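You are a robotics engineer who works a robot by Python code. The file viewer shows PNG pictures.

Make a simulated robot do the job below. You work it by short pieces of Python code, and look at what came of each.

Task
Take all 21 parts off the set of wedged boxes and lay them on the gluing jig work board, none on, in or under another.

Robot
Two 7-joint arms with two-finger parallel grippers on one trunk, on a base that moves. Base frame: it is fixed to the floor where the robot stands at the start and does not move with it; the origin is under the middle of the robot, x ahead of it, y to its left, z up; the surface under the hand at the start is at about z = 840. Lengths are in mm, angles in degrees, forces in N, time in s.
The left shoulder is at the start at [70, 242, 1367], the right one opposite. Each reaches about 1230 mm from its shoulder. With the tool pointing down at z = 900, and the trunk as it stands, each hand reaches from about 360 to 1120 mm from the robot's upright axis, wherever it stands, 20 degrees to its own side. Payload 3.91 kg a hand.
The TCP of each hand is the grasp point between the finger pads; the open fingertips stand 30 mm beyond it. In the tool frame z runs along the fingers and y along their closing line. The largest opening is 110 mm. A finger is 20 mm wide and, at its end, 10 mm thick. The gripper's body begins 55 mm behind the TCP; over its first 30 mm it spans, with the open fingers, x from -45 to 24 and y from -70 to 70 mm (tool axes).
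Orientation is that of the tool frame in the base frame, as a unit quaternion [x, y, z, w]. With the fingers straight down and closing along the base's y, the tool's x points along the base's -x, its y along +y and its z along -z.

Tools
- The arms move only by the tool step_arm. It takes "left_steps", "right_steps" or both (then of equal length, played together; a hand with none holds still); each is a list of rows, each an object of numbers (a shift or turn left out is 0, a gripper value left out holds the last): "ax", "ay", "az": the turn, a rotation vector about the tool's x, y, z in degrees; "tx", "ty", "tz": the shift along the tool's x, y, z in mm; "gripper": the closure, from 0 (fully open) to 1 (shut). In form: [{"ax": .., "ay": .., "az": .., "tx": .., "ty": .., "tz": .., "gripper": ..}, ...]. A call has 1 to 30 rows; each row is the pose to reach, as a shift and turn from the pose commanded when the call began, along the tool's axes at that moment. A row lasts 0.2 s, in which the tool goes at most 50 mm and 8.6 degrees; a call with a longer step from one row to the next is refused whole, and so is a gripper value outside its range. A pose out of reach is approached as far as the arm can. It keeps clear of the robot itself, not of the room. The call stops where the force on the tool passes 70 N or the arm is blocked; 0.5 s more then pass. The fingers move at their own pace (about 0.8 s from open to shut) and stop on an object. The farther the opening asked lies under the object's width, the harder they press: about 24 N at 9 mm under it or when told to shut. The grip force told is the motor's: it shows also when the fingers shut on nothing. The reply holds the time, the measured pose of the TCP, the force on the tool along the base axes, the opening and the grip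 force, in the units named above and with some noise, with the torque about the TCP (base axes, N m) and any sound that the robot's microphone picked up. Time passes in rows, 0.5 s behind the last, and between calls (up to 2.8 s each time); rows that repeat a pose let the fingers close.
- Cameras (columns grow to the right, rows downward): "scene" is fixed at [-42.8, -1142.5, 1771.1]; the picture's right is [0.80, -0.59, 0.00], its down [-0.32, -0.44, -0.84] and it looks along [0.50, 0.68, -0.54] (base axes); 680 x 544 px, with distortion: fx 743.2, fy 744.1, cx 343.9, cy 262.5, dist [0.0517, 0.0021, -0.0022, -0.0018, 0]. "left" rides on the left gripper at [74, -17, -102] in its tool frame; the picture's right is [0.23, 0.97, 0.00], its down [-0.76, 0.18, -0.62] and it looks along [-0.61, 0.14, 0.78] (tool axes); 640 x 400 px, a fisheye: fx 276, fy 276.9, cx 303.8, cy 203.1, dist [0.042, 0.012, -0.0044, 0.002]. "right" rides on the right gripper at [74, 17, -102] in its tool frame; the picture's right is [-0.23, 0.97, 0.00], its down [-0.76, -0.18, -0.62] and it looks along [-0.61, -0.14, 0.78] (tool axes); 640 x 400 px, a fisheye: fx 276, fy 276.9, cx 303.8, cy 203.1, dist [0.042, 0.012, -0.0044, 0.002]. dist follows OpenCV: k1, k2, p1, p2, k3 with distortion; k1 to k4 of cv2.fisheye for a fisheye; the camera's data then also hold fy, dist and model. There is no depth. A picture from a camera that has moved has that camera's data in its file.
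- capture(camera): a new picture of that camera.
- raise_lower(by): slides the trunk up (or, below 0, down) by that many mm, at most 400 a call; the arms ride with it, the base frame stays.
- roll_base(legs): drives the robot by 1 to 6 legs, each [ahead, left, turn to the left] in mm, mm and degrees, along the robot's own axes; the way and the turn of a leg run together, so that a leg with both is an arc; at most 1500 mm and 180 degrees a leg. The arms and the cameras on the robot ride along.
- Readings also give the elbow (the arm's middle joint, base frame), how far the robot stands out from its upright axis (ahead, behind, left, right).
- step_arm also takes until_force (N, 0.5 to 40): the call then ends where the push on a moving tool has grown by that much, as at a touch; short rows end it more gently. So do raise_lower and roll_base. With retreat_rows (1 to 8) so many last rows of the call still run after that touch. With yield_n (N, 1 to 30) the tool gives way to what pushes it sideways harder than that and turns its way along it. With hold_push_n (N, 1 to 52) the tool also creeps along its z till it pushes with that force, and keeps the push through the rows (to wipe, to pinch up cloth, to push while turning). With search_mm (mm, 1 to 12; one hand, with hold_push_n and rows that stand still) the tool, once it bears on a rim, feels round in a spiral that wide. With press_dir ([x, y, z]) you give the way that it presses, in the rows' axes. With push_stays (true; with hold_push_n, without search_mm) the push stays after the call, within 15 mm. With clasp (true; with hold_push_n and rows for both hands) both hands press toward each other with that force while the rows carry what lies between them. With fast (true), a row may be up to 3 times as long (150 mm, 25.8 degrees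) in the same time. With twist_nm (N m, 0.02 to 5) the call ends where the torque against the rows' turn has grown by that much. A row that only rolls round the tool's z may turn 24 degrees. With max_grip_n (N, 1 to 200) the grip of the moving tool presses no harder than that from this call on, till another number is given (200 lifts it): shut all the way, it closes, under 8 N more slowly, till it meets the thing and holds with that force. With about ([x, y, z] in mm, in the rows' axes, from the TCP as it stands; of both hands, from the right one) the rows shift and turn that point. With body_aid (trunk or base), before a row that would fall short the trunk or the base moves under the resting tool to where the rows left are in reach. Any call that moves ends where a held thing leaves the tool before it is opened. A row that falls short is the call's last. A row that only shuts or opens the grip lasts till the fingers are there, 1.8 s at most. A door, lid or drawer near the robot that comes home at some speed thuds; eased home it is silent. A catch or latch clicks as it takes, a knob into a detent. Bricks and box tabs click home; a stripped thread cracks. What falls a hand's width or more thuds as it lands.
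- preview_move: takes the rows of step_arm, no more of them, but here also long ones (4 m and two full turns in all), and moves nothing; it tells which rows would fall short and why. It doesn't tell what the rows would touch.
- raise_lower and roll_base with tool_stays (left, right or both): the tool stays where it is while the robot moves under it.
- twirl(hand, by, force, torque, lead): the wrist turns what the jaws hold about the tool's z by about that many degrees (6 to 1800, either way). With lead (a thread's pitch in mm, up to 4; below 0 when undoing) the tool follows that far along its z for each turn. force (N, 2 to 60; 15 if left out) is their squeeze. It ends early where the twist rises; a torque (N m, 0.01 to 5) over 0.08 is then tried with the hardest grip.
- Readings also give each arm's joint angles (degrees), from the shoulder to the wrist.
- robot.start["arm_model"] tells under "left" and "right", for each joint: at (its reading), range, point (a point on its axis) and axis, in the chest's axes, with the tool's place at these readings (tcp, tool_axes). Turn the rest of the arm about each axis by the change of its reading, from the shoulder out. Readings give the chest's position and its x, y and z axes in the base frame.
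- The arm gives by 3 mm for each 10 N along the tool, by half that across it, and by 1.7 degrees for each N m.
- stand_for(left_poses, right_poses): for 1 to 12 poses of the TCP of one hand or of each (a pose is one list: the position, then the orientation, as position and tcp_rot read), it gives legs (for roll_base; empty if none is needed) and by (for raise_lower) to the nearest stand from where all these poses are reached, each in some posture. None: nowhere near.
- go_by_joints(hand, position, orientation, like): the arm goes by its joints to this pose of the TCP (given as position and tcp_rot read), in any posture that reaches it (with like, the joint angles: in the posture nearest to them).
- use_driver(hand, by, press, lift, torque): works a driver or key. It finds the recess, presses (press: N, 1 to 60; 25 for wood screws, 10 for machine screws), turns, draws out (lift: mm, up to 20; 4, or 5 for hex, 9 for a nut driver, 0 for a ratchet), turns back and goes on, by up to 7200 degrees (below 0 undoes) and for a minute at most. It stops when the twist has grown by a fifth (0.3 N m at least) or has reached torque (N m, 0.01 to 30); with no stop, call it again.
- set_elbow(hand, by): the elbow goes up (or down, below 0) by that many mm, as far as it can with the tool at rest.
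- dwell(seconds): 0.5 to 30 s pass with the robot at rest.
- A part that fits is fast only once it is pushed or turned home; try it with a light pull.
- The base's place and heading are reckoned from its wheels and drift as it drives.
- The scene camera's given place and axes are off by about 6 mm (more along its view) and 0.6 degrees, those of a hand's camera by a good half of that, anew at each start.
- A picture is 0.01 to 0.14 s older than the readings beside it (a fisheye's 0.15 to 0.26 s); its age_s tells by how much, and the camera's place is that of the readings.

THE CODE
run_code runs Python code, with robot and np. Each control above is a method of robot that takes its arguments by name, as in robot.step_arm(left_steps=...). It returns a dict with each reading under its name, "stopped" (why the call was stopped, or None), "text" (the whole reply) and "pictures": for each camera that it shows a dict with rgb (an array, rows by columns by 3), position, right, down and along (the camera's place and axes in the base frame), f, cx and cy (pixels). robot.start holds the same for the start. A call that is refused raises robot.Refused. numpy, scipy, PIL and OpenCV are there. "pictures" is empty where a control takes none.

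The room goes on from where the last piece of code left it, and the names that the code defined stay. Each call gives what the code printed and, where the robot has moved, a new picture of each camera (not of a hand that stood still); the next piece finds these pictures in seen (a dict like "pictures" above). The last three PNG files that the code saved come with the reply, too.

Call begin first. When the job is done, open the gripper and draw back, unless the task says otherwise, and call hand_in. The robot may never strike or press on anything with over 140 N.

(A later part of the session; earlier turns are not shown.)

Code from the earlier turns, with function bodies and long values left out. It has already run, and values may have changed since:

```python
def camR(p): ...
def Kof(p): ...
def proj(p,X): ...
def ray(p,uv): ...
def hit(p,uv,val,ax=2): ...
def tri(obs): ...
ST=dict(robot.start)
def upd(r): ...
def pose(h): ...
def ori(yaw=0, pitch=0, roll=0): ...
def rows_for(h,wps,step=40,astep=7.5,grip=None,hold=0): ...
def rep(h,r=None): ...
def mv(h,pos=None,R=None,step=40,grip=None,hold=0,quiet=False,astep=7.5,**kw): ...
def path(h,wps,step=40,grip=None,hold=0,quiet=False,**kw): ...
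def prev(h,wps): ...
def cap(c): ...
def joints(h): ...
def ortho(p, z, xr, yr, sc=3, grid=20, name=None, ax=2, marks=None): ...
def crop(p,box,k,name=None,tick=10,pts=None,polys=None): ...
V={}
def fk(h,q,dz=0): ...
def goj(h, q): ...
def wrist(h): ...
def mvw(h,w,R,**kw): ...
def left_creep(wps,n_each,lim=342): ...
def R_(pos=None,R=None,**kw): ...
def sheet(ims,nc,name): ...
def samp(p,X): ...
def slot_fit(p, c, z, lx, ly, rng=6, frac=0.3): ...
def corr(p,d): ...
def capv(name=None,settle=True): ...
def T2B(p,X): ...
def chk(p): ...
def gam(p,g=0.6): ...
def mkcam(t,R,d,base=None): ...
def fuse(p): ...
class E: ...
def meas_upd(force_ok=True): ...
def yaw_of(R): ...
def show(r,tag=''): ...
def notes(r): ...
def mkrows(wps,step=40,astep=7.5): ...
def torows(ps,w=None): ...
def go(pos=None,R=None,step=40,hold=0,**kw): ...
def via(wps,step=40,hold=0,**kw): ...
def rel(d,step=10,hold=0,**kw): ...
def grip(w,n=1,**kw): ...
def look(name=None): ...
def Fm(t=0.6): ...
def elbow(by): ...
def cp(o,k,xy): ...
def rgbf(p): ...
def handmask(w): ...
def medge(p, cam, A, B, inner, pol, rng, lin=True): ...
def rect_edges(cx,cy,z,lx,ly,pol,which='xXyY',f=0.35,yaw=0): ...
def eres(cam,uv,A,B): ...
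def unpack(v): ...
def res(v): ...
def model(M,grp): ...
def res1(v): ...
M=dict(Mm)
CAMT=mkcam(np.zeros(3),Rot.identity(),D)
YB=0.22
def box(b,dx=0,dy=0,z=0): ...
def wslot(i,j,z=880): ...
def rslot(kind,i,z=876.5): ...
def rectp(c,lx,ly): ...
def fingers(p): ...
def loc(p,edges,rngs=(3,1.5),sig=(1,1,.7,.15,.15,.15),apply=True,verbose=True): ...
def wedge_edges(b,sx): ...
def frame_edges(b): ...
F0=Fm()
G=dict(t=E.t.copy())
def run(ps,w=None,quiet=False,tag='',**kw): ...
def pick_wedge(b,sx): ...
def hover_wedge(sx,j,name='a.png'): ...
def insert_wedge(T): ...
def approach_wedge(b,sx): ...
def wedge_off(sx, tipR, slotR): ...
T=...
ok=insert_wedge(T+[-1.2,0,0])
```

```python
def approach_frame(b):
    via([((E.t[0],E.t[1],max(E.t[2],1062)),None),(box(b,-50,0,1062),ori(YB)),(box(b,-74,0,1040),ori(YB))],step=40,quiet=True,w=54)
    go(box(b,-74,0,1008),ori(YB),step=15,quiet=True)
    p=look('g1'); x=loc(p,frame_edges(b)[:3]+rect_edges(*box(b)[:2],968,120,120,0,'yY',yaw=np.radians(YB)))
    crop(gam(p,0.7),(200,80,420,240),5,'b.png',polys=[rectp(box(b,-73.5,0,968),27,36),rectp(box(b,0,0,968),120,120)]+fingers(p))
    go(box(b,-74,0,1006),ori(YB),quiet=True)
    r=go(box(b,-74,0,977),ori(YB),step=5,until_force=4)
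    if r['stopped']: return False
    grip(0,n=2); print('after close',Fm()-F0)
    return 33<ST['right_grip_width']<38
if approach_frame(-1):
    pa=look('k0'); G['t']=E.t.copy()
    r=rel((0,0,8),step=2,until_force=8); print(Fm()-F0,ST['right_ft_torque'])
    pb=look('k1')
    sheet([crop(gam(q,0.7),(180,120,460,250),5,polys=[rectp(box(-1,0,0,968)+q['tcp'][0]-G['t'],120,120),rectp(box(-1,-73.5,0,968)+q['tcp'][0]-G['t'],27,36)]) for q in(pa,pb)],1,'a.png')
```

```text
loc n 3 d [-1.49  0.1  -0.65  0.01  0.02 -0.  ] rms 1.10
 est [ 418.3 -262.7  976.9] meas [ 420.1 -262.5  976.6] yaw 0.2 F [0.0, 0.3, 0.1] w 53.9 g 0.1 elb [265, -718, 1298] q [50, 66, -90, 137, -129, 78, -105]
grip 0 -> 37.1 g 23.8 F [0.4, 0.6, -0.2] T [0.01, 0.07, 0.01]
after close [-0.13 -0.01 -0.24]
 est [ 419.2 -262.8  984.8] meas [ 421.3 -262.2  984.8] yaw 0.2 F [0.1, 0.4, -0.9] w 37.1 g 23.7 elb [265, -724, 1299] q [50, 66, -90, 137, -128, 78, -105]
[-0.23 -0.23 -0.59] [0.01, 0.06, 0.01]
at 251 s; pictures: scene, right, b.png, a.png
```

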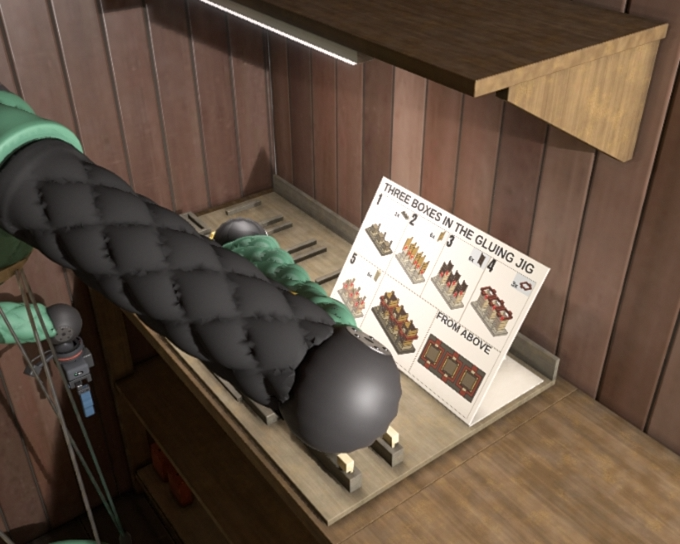

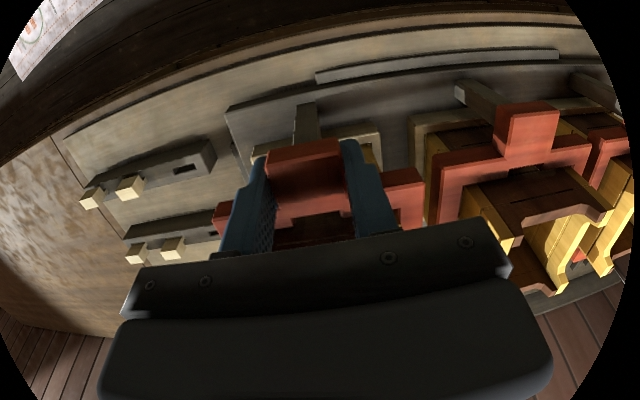

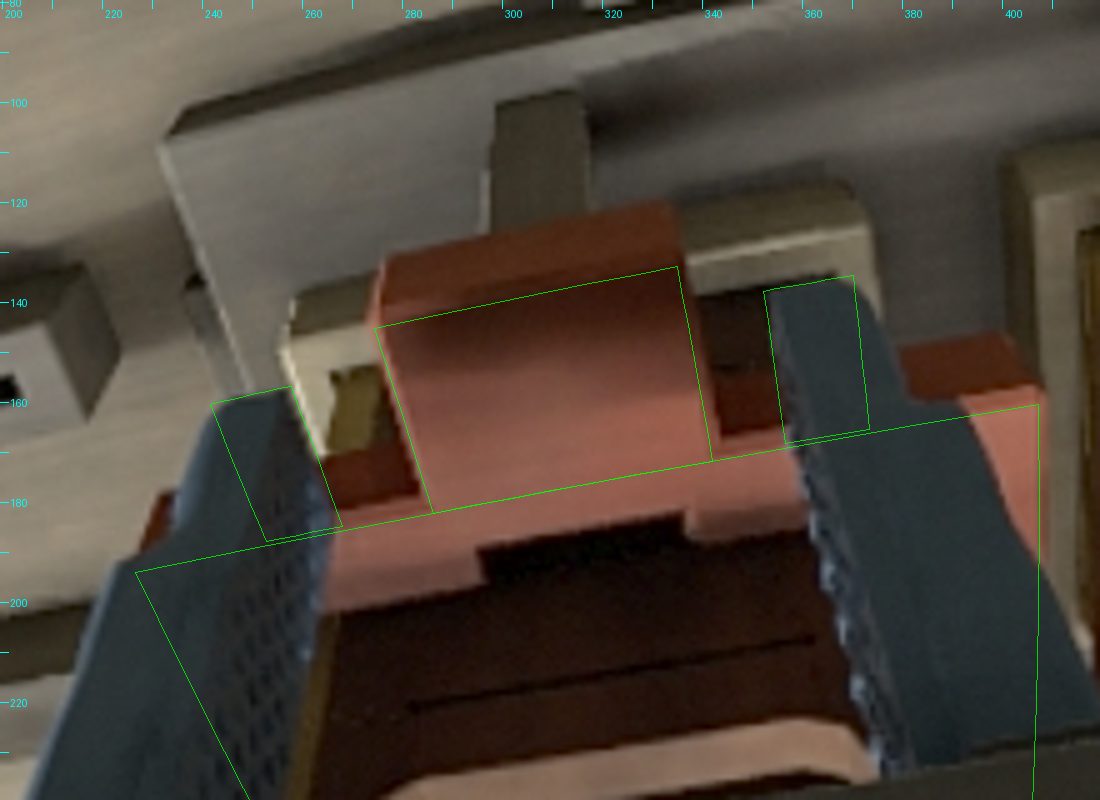

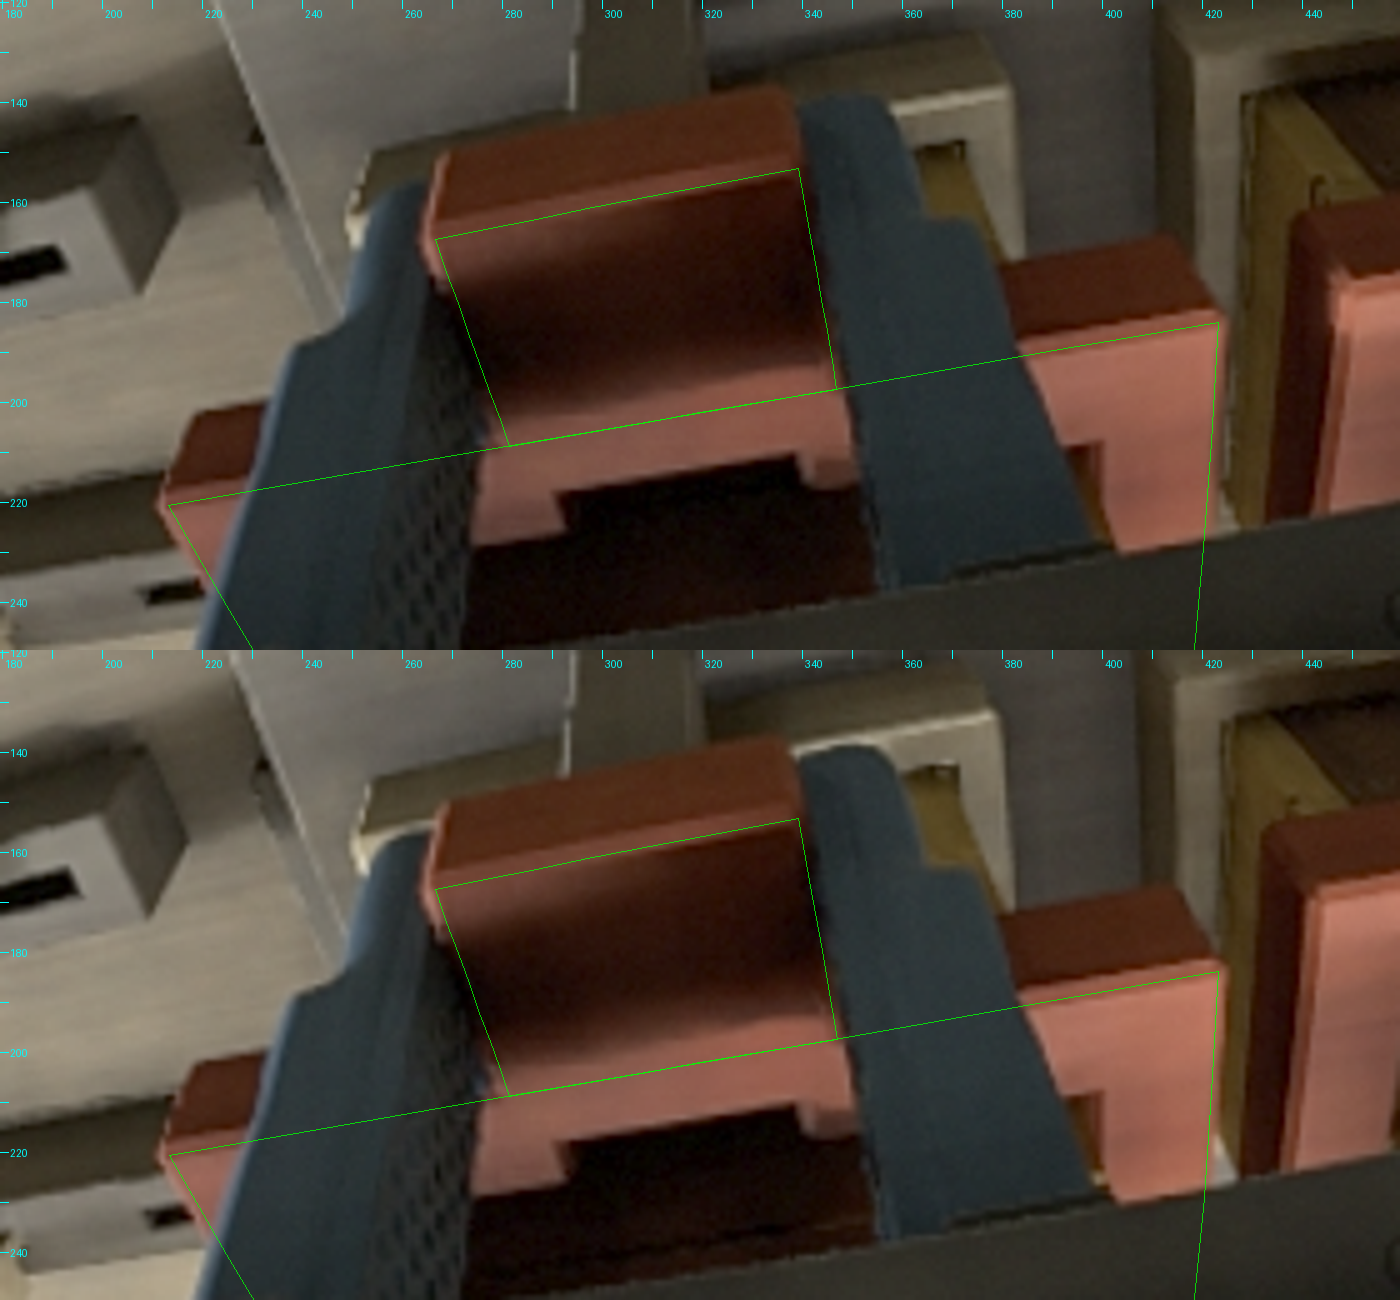

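```python
def carry_frame(y):
    r=go([E.t[0],E.t[1],1047],step=5,until_force=6); print(Fm()-F0)
    if r['stopped']: return False
    p=look('k2')
    crop(gam(p,0.7),(180,120,460,250),5,'b.png',polys=[rectp(q+p['tcp'][0]-G['t'],*l) for q,l in((G['c'],(120,120)),(G['c']+[-73.5,0,0],(27,36)))])
    via([(E.t+[15,0,6],None,15),((500,E.t[1],1070),None),((520,max(y-100,E.t[1]),1070),None),((690,y,1070),ori(YB))],step=30,quiet=True)
    go((692,y,930),ori(YB),step=25)
    p=look('k3'); return True
G['c']=box(-1,0,0,968)
if carry_frame(310.5):
    p=V['k3']; ortho(gam(p,0.7),860,(640,860),(200,420),5,10,'a.png',marks=[[(716,y-6),(816,y-6),(816,y+6),(716,y+6)] for y in(218,258,363)])
```

```text
est [ 419.5 -262.9 1047.1] meas [ 419.2 -264.1 1047.4] yaw 0.2 F [0.5, 0.8, -1.2] w 37.1 g 23.8 elb [263, -731, 1324] q [54, 68, -86, 142, -122, 83, -104]
[-0.23  0.12 -0.57]
 est [692.1 310.7 930.5] meas [692.3 311.  931. ] yaw 0.1 F [-0.1, 0.4, -1.1] w 37.1 g 23.9 elb [537, -166, 1196] q [60, -4, -88, 71, -120, 84, -104]
at 264 s; pictures: scene, right, b.png, a.png
```

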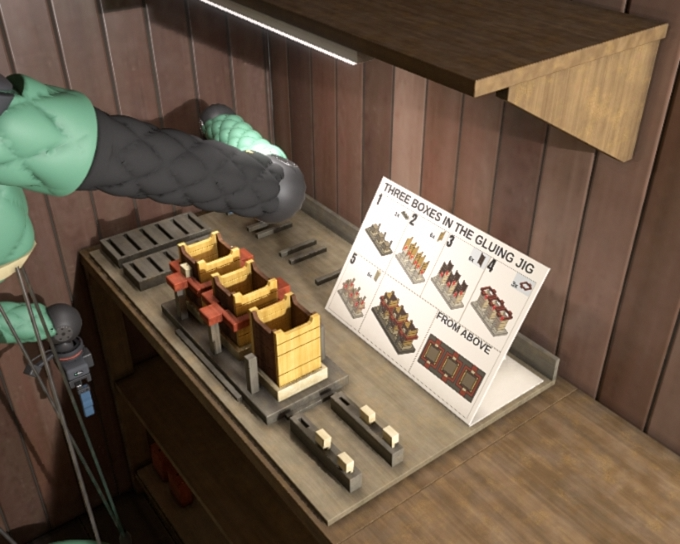

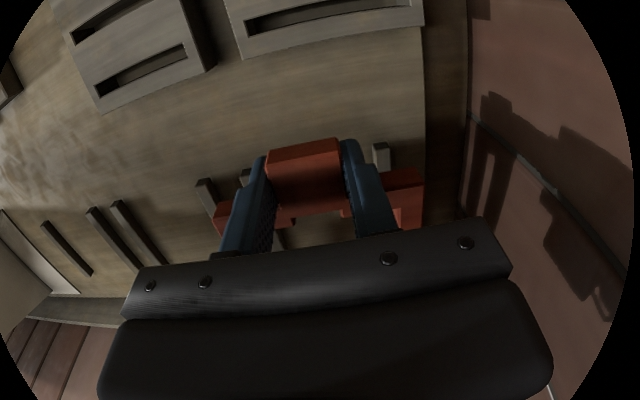

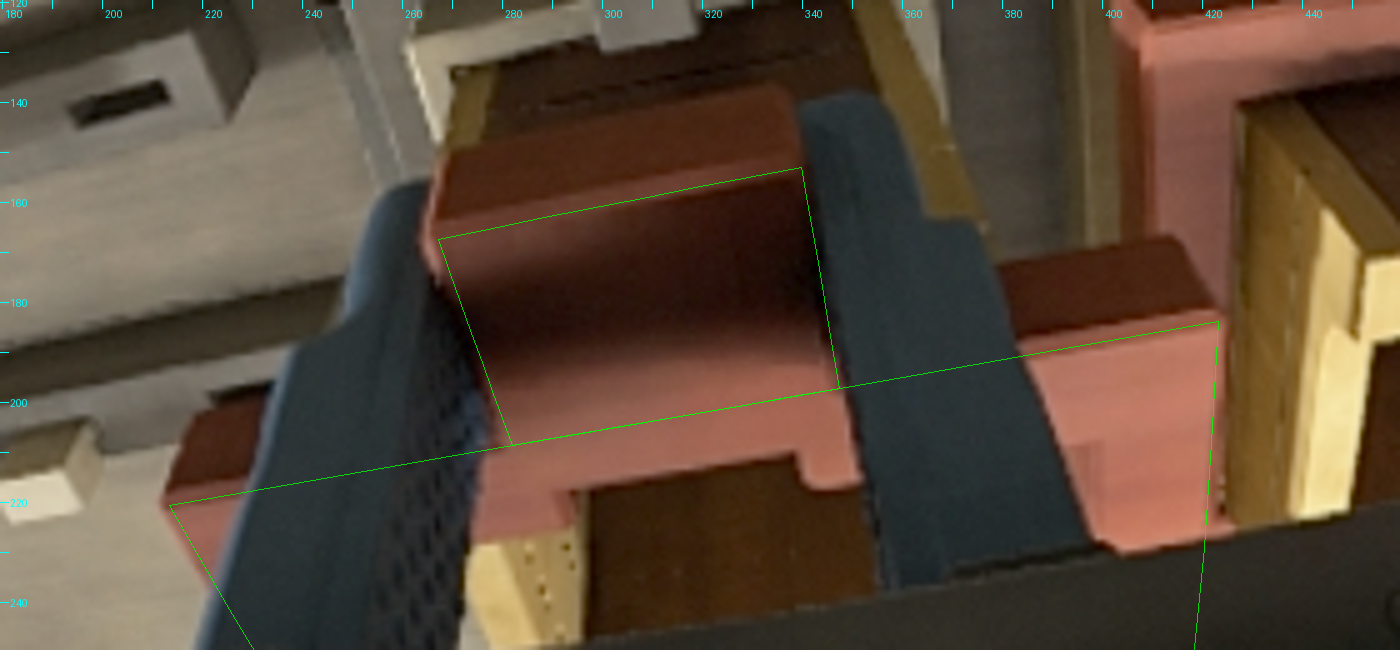

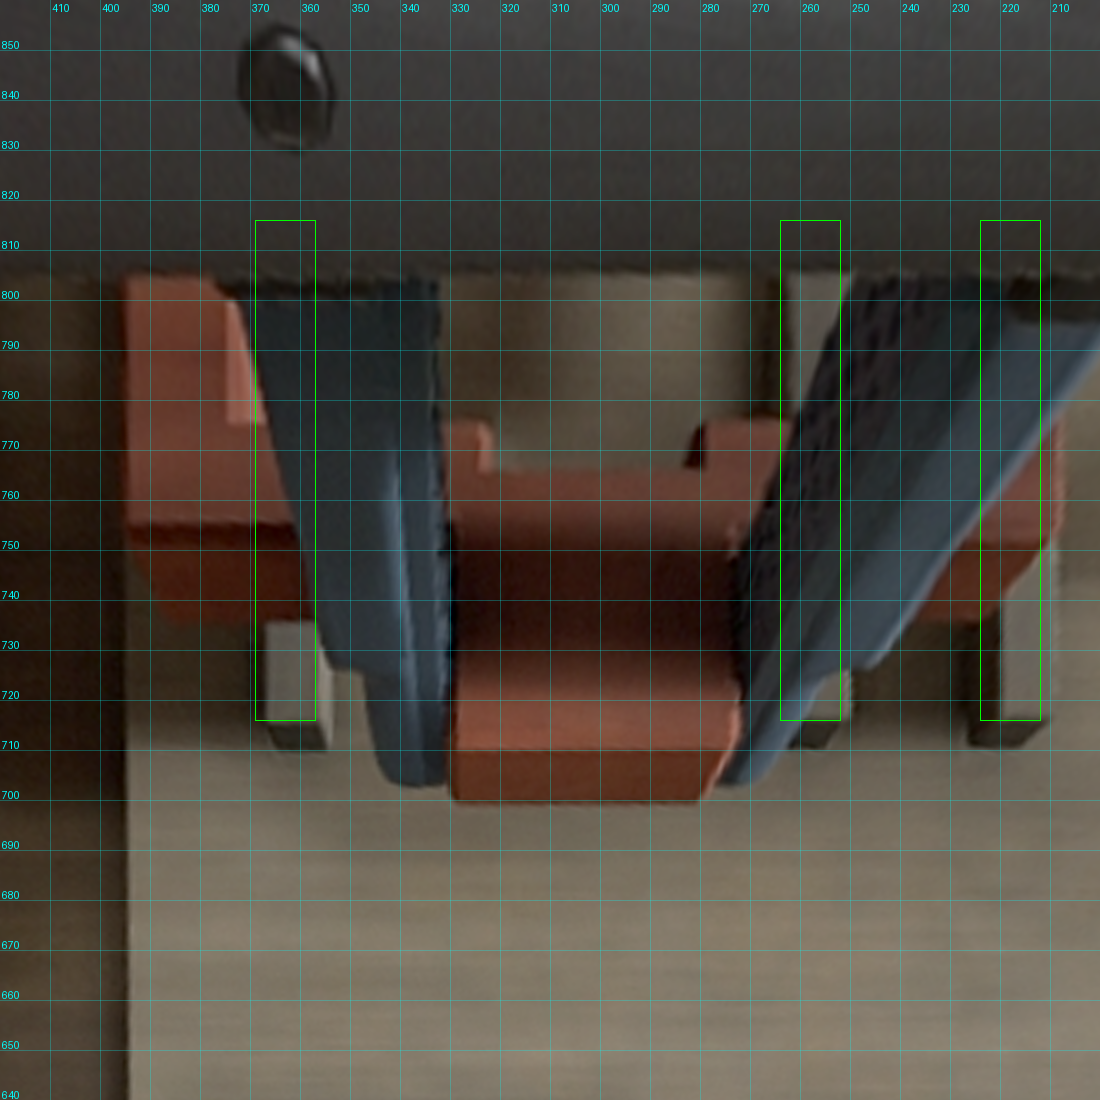

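```python
def set_frame(y):
    go((692,y,897),ori(YB),step=10,quiet=True)
    r=go((692,y,882),step=2,until_force=3); f=Fm()-F0; print(f,ST['right_ft_torque'])
    if not r['stopped'] or E.t[2]>891: return False
    grip(54); rel((-2,0,25),step=10,quiet=True); go((690,y,1000),step=30,quiet=True)
    p=look('k4'); ortho(gam(p,0.6),877,(640,880),(y-110,y+110),4,20,'a.png'); return True
print(set_frame(309.5))
```

```text
est [692.  309.5 888. ] meas [691.8 309.1 888. ] yaw 0.2 F [1.0, 0.7, -0.3] w 37.1 g 23.6 elb [526, -158, 1180] q [58, -5, -90, 67, -121, 80, -105]
  >> ["stopped in row 8 (right hand): the force on the tool changed by as much as was asked; the commanded pose now lies on the row's line, as far along as the tool got"]
[-0.44 -0.03 -0.25] [-0.01, 0.01, -0.03]
grip 54 -> 54.5 g 0.1 F [-0.4, 0.1, 0.3] T [0.01, 0.0, 0.04]
True
at 271 s; pictures: scene, right, a.png
```

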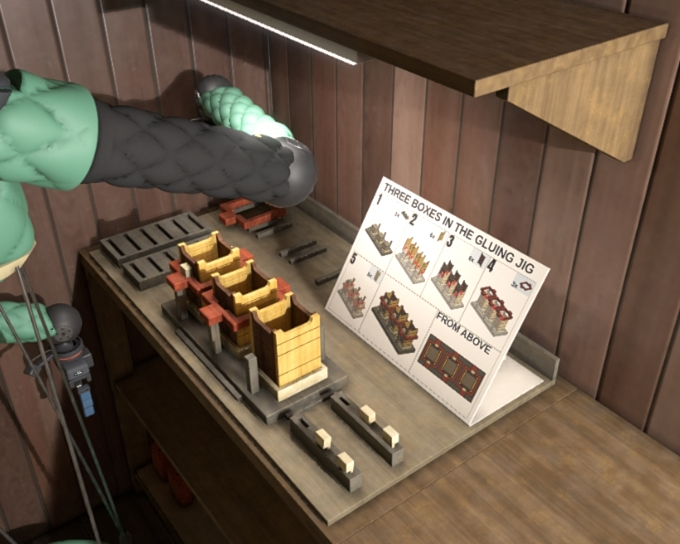

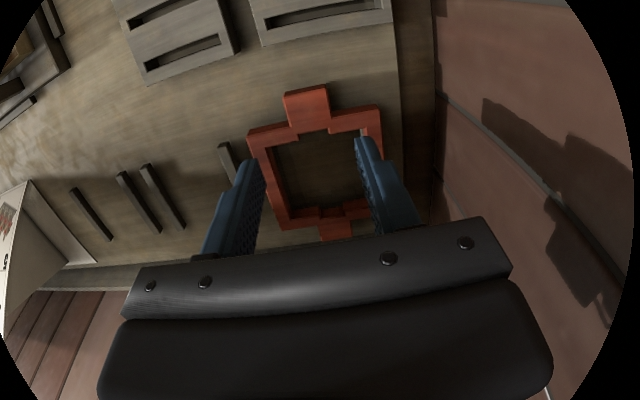

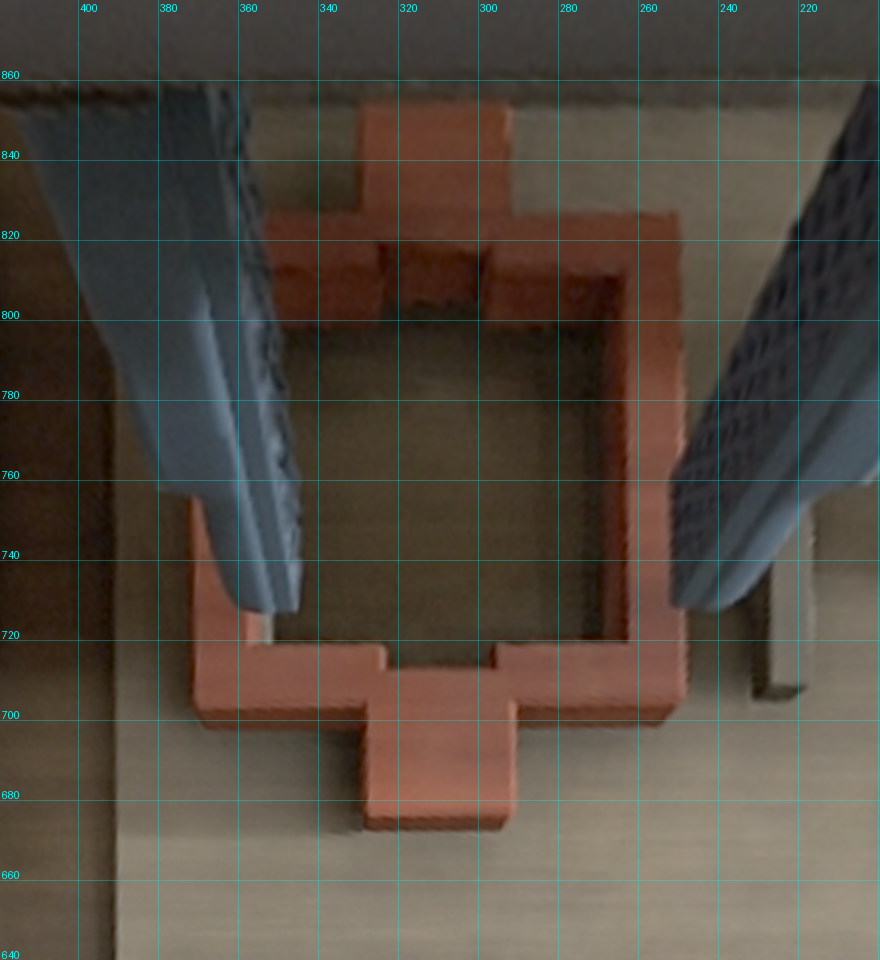

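```python
def frame_edges(b):
    Ed=[];a=np.radians(YB)
    for sx in(-1,1): Ed+=rect_edges(*box(b,sx*74,0)[:2],967,27,37.6,0,'yY'+('X' if sx>0 else 'x'),yaw=a)
    return Ed
def approach_frame(b):
    via([((E.t[0],E.t[1],max(E.t[2],1064)),None),(box(b,-30,0,1064),ori(YB))],step=40,quiet=True,w=54)
    p=look(); loc(p,model(M,'j')+frame_edges(b))
    via([(box(b,-50,0,1062),ori(YB)),(box(b,-74,0,1040),ori(YB)),(box(b,-74,0,1006),ori(YB),15)],quiet=True)
    p=look('g1'); loc(p,frame_edges(b)[:3]+rect_edges(*box(b)[:2],967,122,122,0,'yY',yaw=np.radians(YB)),apply=False)
    r=go(box(b,-74,0,977),ori(YB),step=5,until_force=4)
    if r['stopped']: return False
    grip(0,n=2); f=Fm()-F0; print('after close',f)
    G['t']=E.t.copy(); G['c']=box(b,0,0,968)
    return 35<ST['right_grip_width']<39 and np.linalg.norm(f)<4
if approach_frame(0) and carry_frame(164.5):
    p=V['k3']; ortho(gam(p,0.7),862,(640,860),(50,270),4,10,'a.png',marks=[[(715,y-6),(816,y-6),(816,y+6),(715,y+6)] for y in(112,217)])
```

```text
loc n 31 d [ 0.01  1.08 -0.32  0.02 -0.02 -0.09] rms 0.57
loc n 3 d [-1.07 -0.3  -0.62  0.    0.01  0.  ] rms 0.76
 est [ 417.5 -128.   977.1] meas [ 416.9 -129.6  977.4] yaw 0.2 F [0.0, -0.4, 0.1] w 54.5 g 0.0 elb [370, -627, 1225] q [52, 49, -92, 135, -130, 87, -92]
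grip 0 -> 37.4 g 24.4 F [0.6, 0.5, -0.1] T [0.05, -0.07, -0.02]
after close [0.23 0.06 0.77]
 est [ 417.6 -127.8 1047.1] meas [ 418.4 -126.8 1047.7] yaw 0.2 F [-0.7, -0.6, 0.1] w 37.4 g 24.2 elb [387, -623, 1247] q [56, 49, -88, 140, -123, 91, -90]
[-0.16 -0.02 -0.78]
 est [691.5 162.7 930.6] meas [691.  160.7 931.2] yaw 0.2 F [-0.6, -0.2, -0.1] w 37.4 g 23.9 elb [538, -316, 1194] q [60, 11, -88, 86, -119, 84, -104]
at 294 s; pictures: scene, right, b.png, a.png
```

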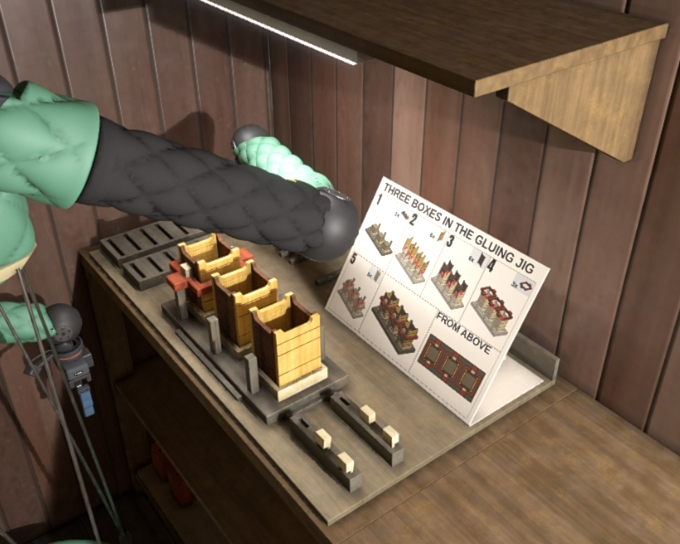

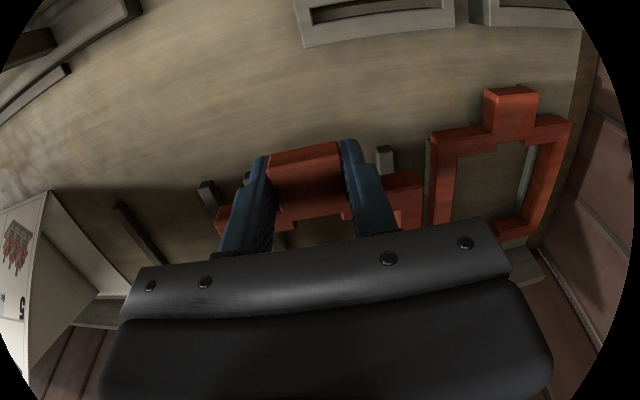

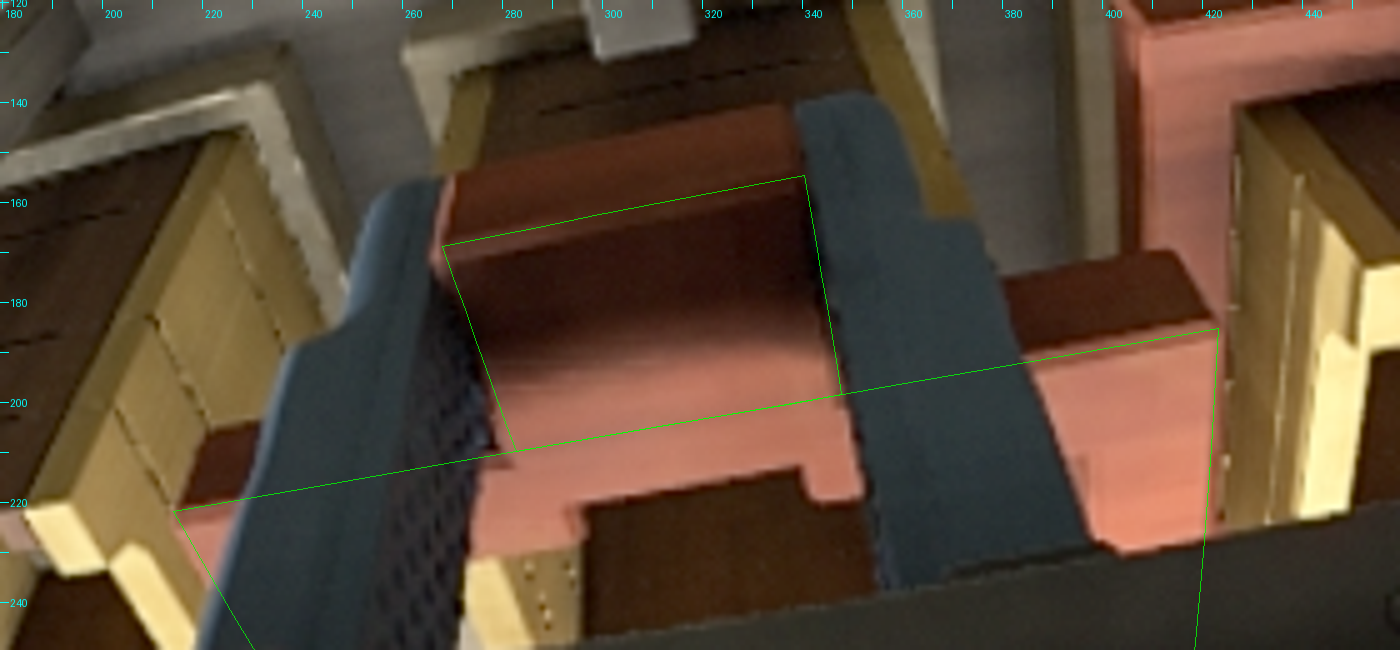

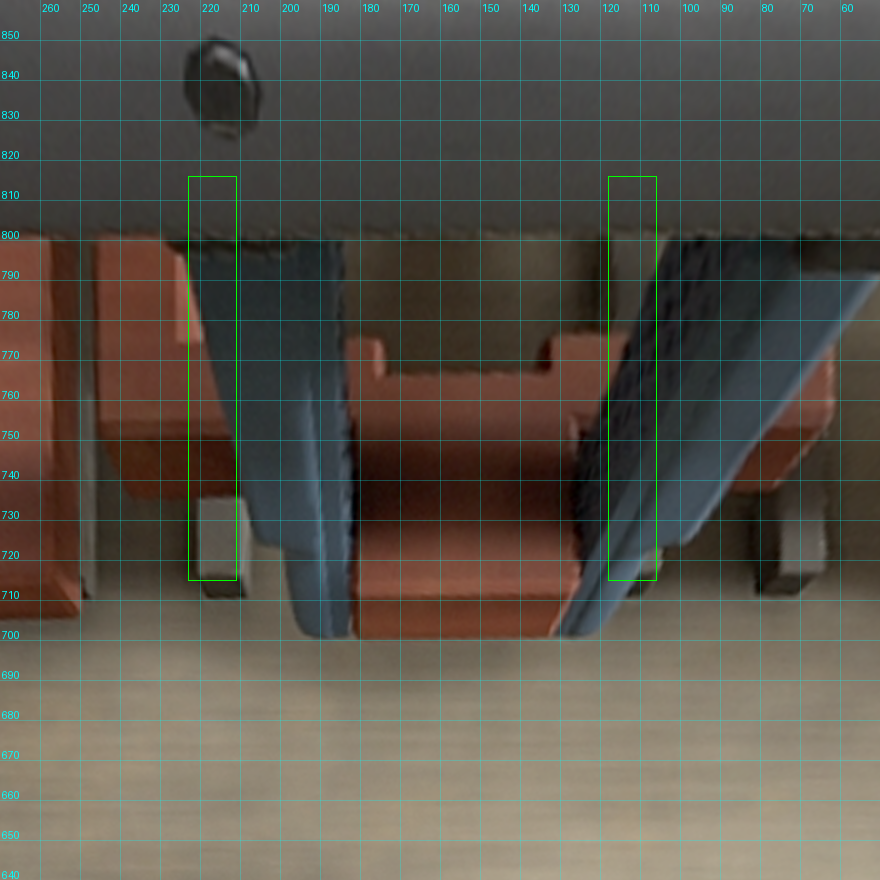

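```python
ok=set_frame(162.8); print(ok)
if ok:
    via([((E.t[0],E.t[1],1070),None),((560,-100,1075),ori(YB-45)),(box(-1,40,0,1075),ori(YB-90))],step=40,w=30)
    p=look(); 
    go(box(-1,40,0,1050),ori(YB-90),step=15)
    p=look('d0')
    crop(gam(p,0.7),(150,20,400,240),6,'b.png',polys=[rectp(box(-1,40,0,1002),8,48)]+[rectp(box(-1,sx*37.5,sy*40,1012.5),13,8) for sx in(1,-1) for sy in(1,-1)]+fingers(p))
```

```text
est [692.  162.8 888.7] meas [692.7 161.6 888.7] yaw 0.2 F [0.0, -0.9, -0.1] w 37.4 g 24.0 elb [527, -303, 1176] q [58, 10, -90, 83, -121, 81, -105]
  >> ["stopped in row 6 (right hand): the force on the tool changed by as much as was asked; the commanded pose now lies on the row's line, as far along as the tool got"]
[-0.04 -0.14 -0.09] [0.04, 0.05, 0.03]
grip 54 -> 54.5 g 0.0 F [-0.2, -0.6, 0.2] T [0.0, 0.01, 0.02]
True
 est [ 532.  -263.9 1074.3] meas [ 532.  -265.1 1073.8] yaw -89.6 F [-0.4, -0.1, -0.5] w 30.4 g 0.1 elb [292, -704, 1282] q [49, 62, -69, 131, -115, 90, -25]
 est [ 532.  -262.4 1049.9] meas [ 531.8 -263.  1049.7] yaw -89.8 F [0.7, -0.2, -0.6] w 30.4 g 0.0 elb [292, -700, 1272] q [47, 61, -70, 130, -117, 88, -25]
at 308 s; pictures: scene, right, a.png, b.png
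```

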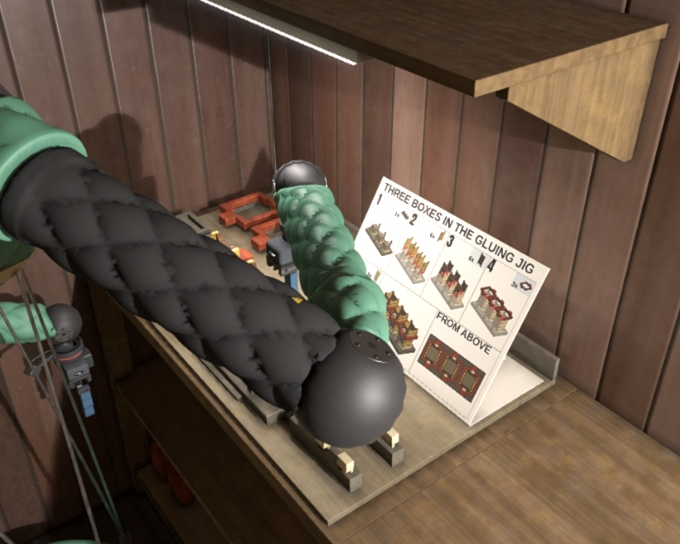

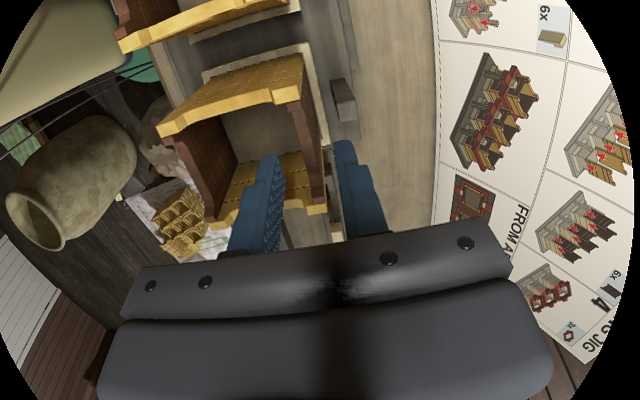

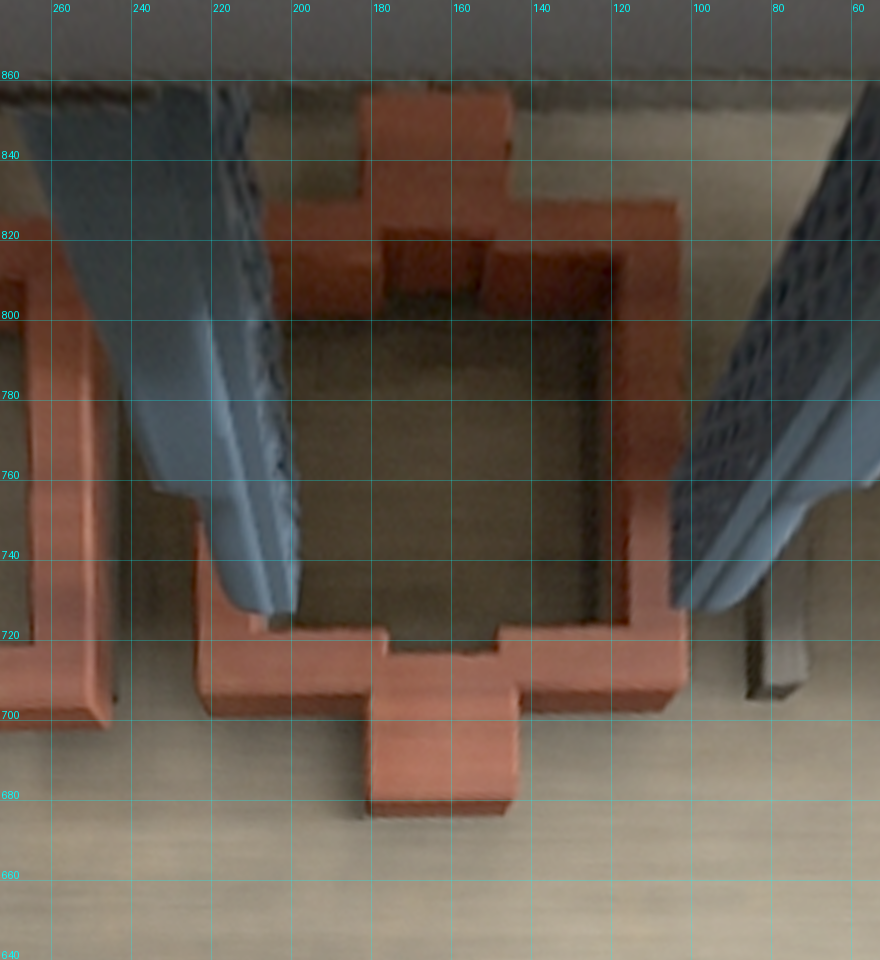

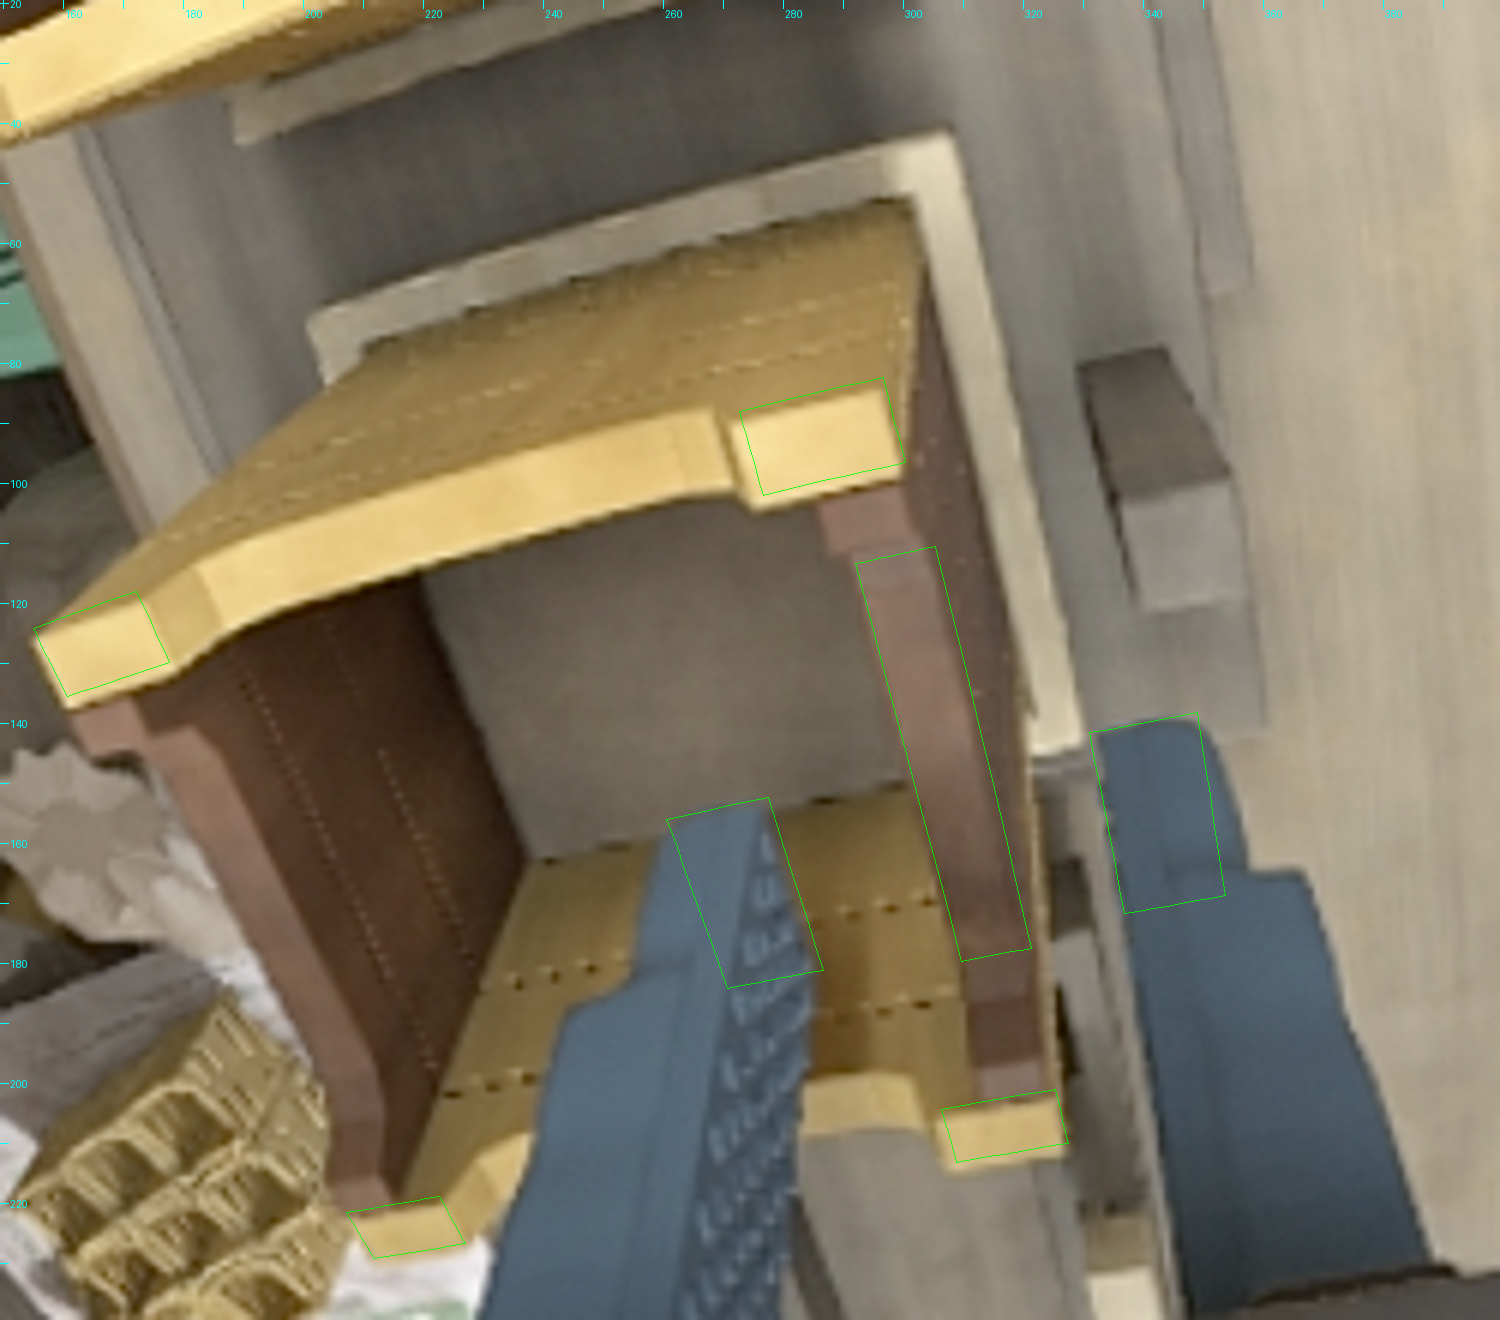

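```python
def post_edges(b,sys=(1,-1)):
    Ed=[];a=np.radians(YB)
    for sx in(-1,1):
        for sy in sys: Ed+=rect_edges(*box(b,sx*37.5,sy*40)[:2],1012.5,13,8,1,'yY'+('X' if sx>0 else 'x'),yaw=a,f=0.3)
    return Ed
def dark_edges(b,sx): return rect_edges(*box(b,sx*40,0)[:2],1002,8,40,0,'xX',yaw=np.radians(YB))
loc(p,post_edges(-1)+dark_edges(-1,1))
go(box(-1,40,0,1045),ori(YB-90),quiet=True)
r=go(box(-1,40,0,1007),ori(YB-90),step=5,until_force=4)
if not r['stopped']:
    F1=Fm(); grip(0,n=2); print(Fm()-F1); G['t']=E.t.copy()
    pa=look()
    r=rel((0,0,30),step=3,until_force=8); print(Fm()-F1)
    pb=look()
    sheet([crop(gam(q,0.7),(230,20,370,240),5) for q in(pa,pb)],2,'a.png')
```

```text
loc n 12 d [ 0.38  0.94 -0.43  0.03 -0.   -0.07] rms 0.73
 est [ 532.  -262.2 1006.9] meas [ 531.2 -261.7 1005.9] yaw -89.8 F [0.4, 1.3, -0.4] w 30.4 g 0.1 elb [286, -696, 1254] q [44, 60, -72, 128, -121, 86, -25]
grip 0 -> 7.3 g 23.7 F [-0.3, -0.1, -0.1] T [-0.01, -0.02, 0.02]
[-0.1  -0.05 -0.32]
 est [ 531.7 -262.  1037. ] meas [ 531.5 -261.6 1038. ] yaw -89.7 F [0.4, -0.4, -0.2] w 7.3 g 23.7 elb [287, -696, 1266] q [46, 61, -70, 130, -118, 88, -25]
[ 0.27 -0.02 -1.  ]
at 317 s; pictures: scene, right, a.png
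```

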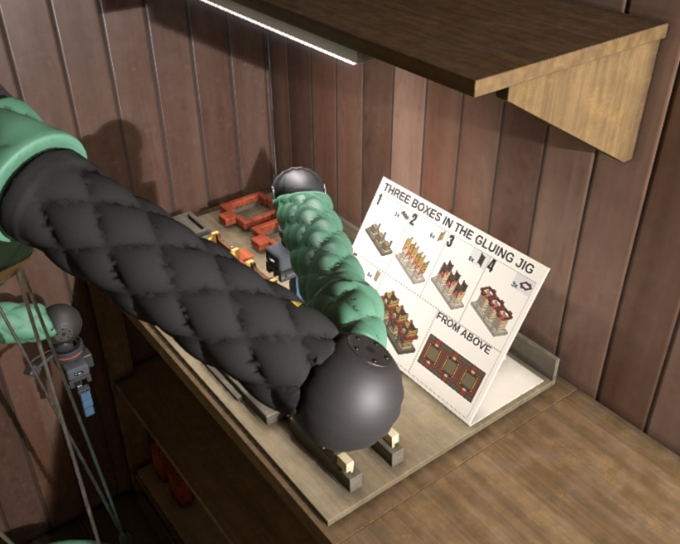

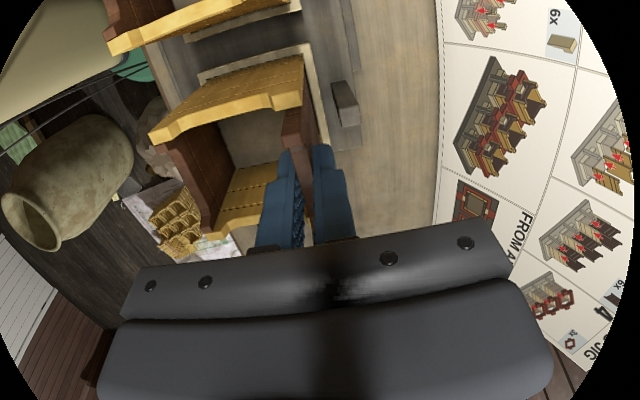

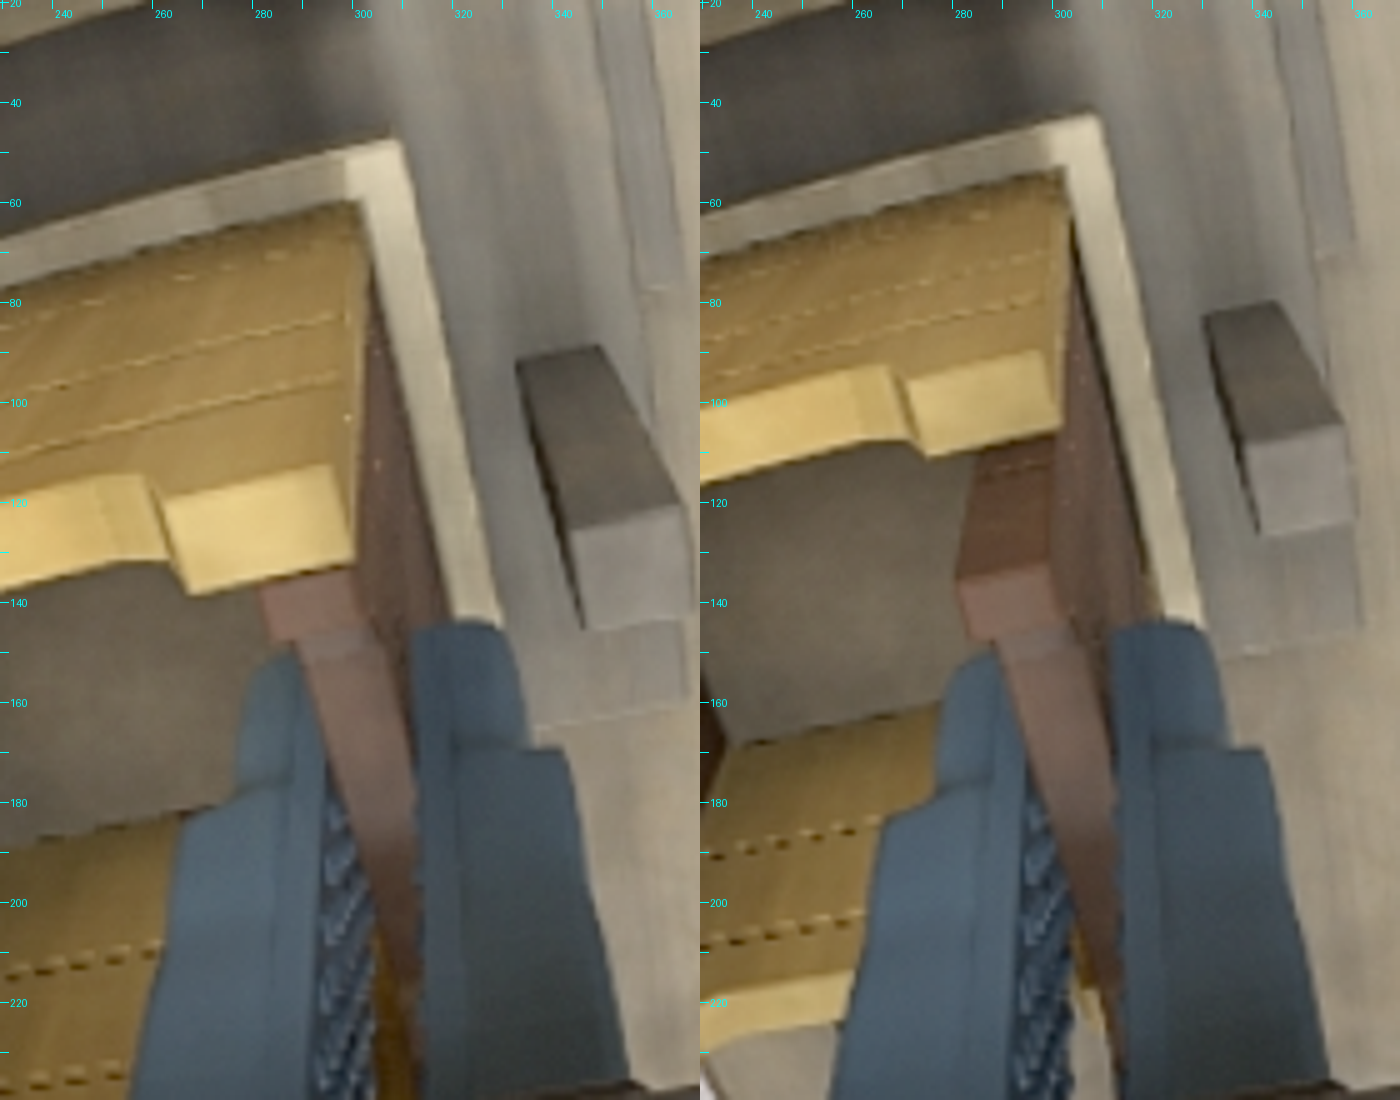

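```python
r=go([E.t[0],E.t[1],1165],step=6,until_force=8); print(Fm()-F1)
p=look('d1')
def wallpolys(p,hw,zb,x0=0):
    return [T2B(p,[(x0+hw,-4,-5.5),(x0+hw,4,-5.5),(x0+hw,4,zb),(x0+hw,-4,zb)]),T2B(p,[(x0+hw,4,zb),(x0-hw,4,zb),(x0-hw,4,-5.5),(x0+hw,4,-5.5)])]
crop(gam(p,0.7),(260,30,350,170),8,'a.png',polys=wallpolys(p,36,141))
```

```text
est [ 531.5 -261.8 1165. ] meas [ 531.3 -261.5 1165.1] yaw -89.7 F [0.4, 0.0, -0.5] w 7.3 g 23.9 elb [305, -705, 1312] q [54, 62, -64, 135, -106, 96, -22]
[ 0.18 -0.03 -0.56]
at 323 s; pictures: scene, right, a.png
```

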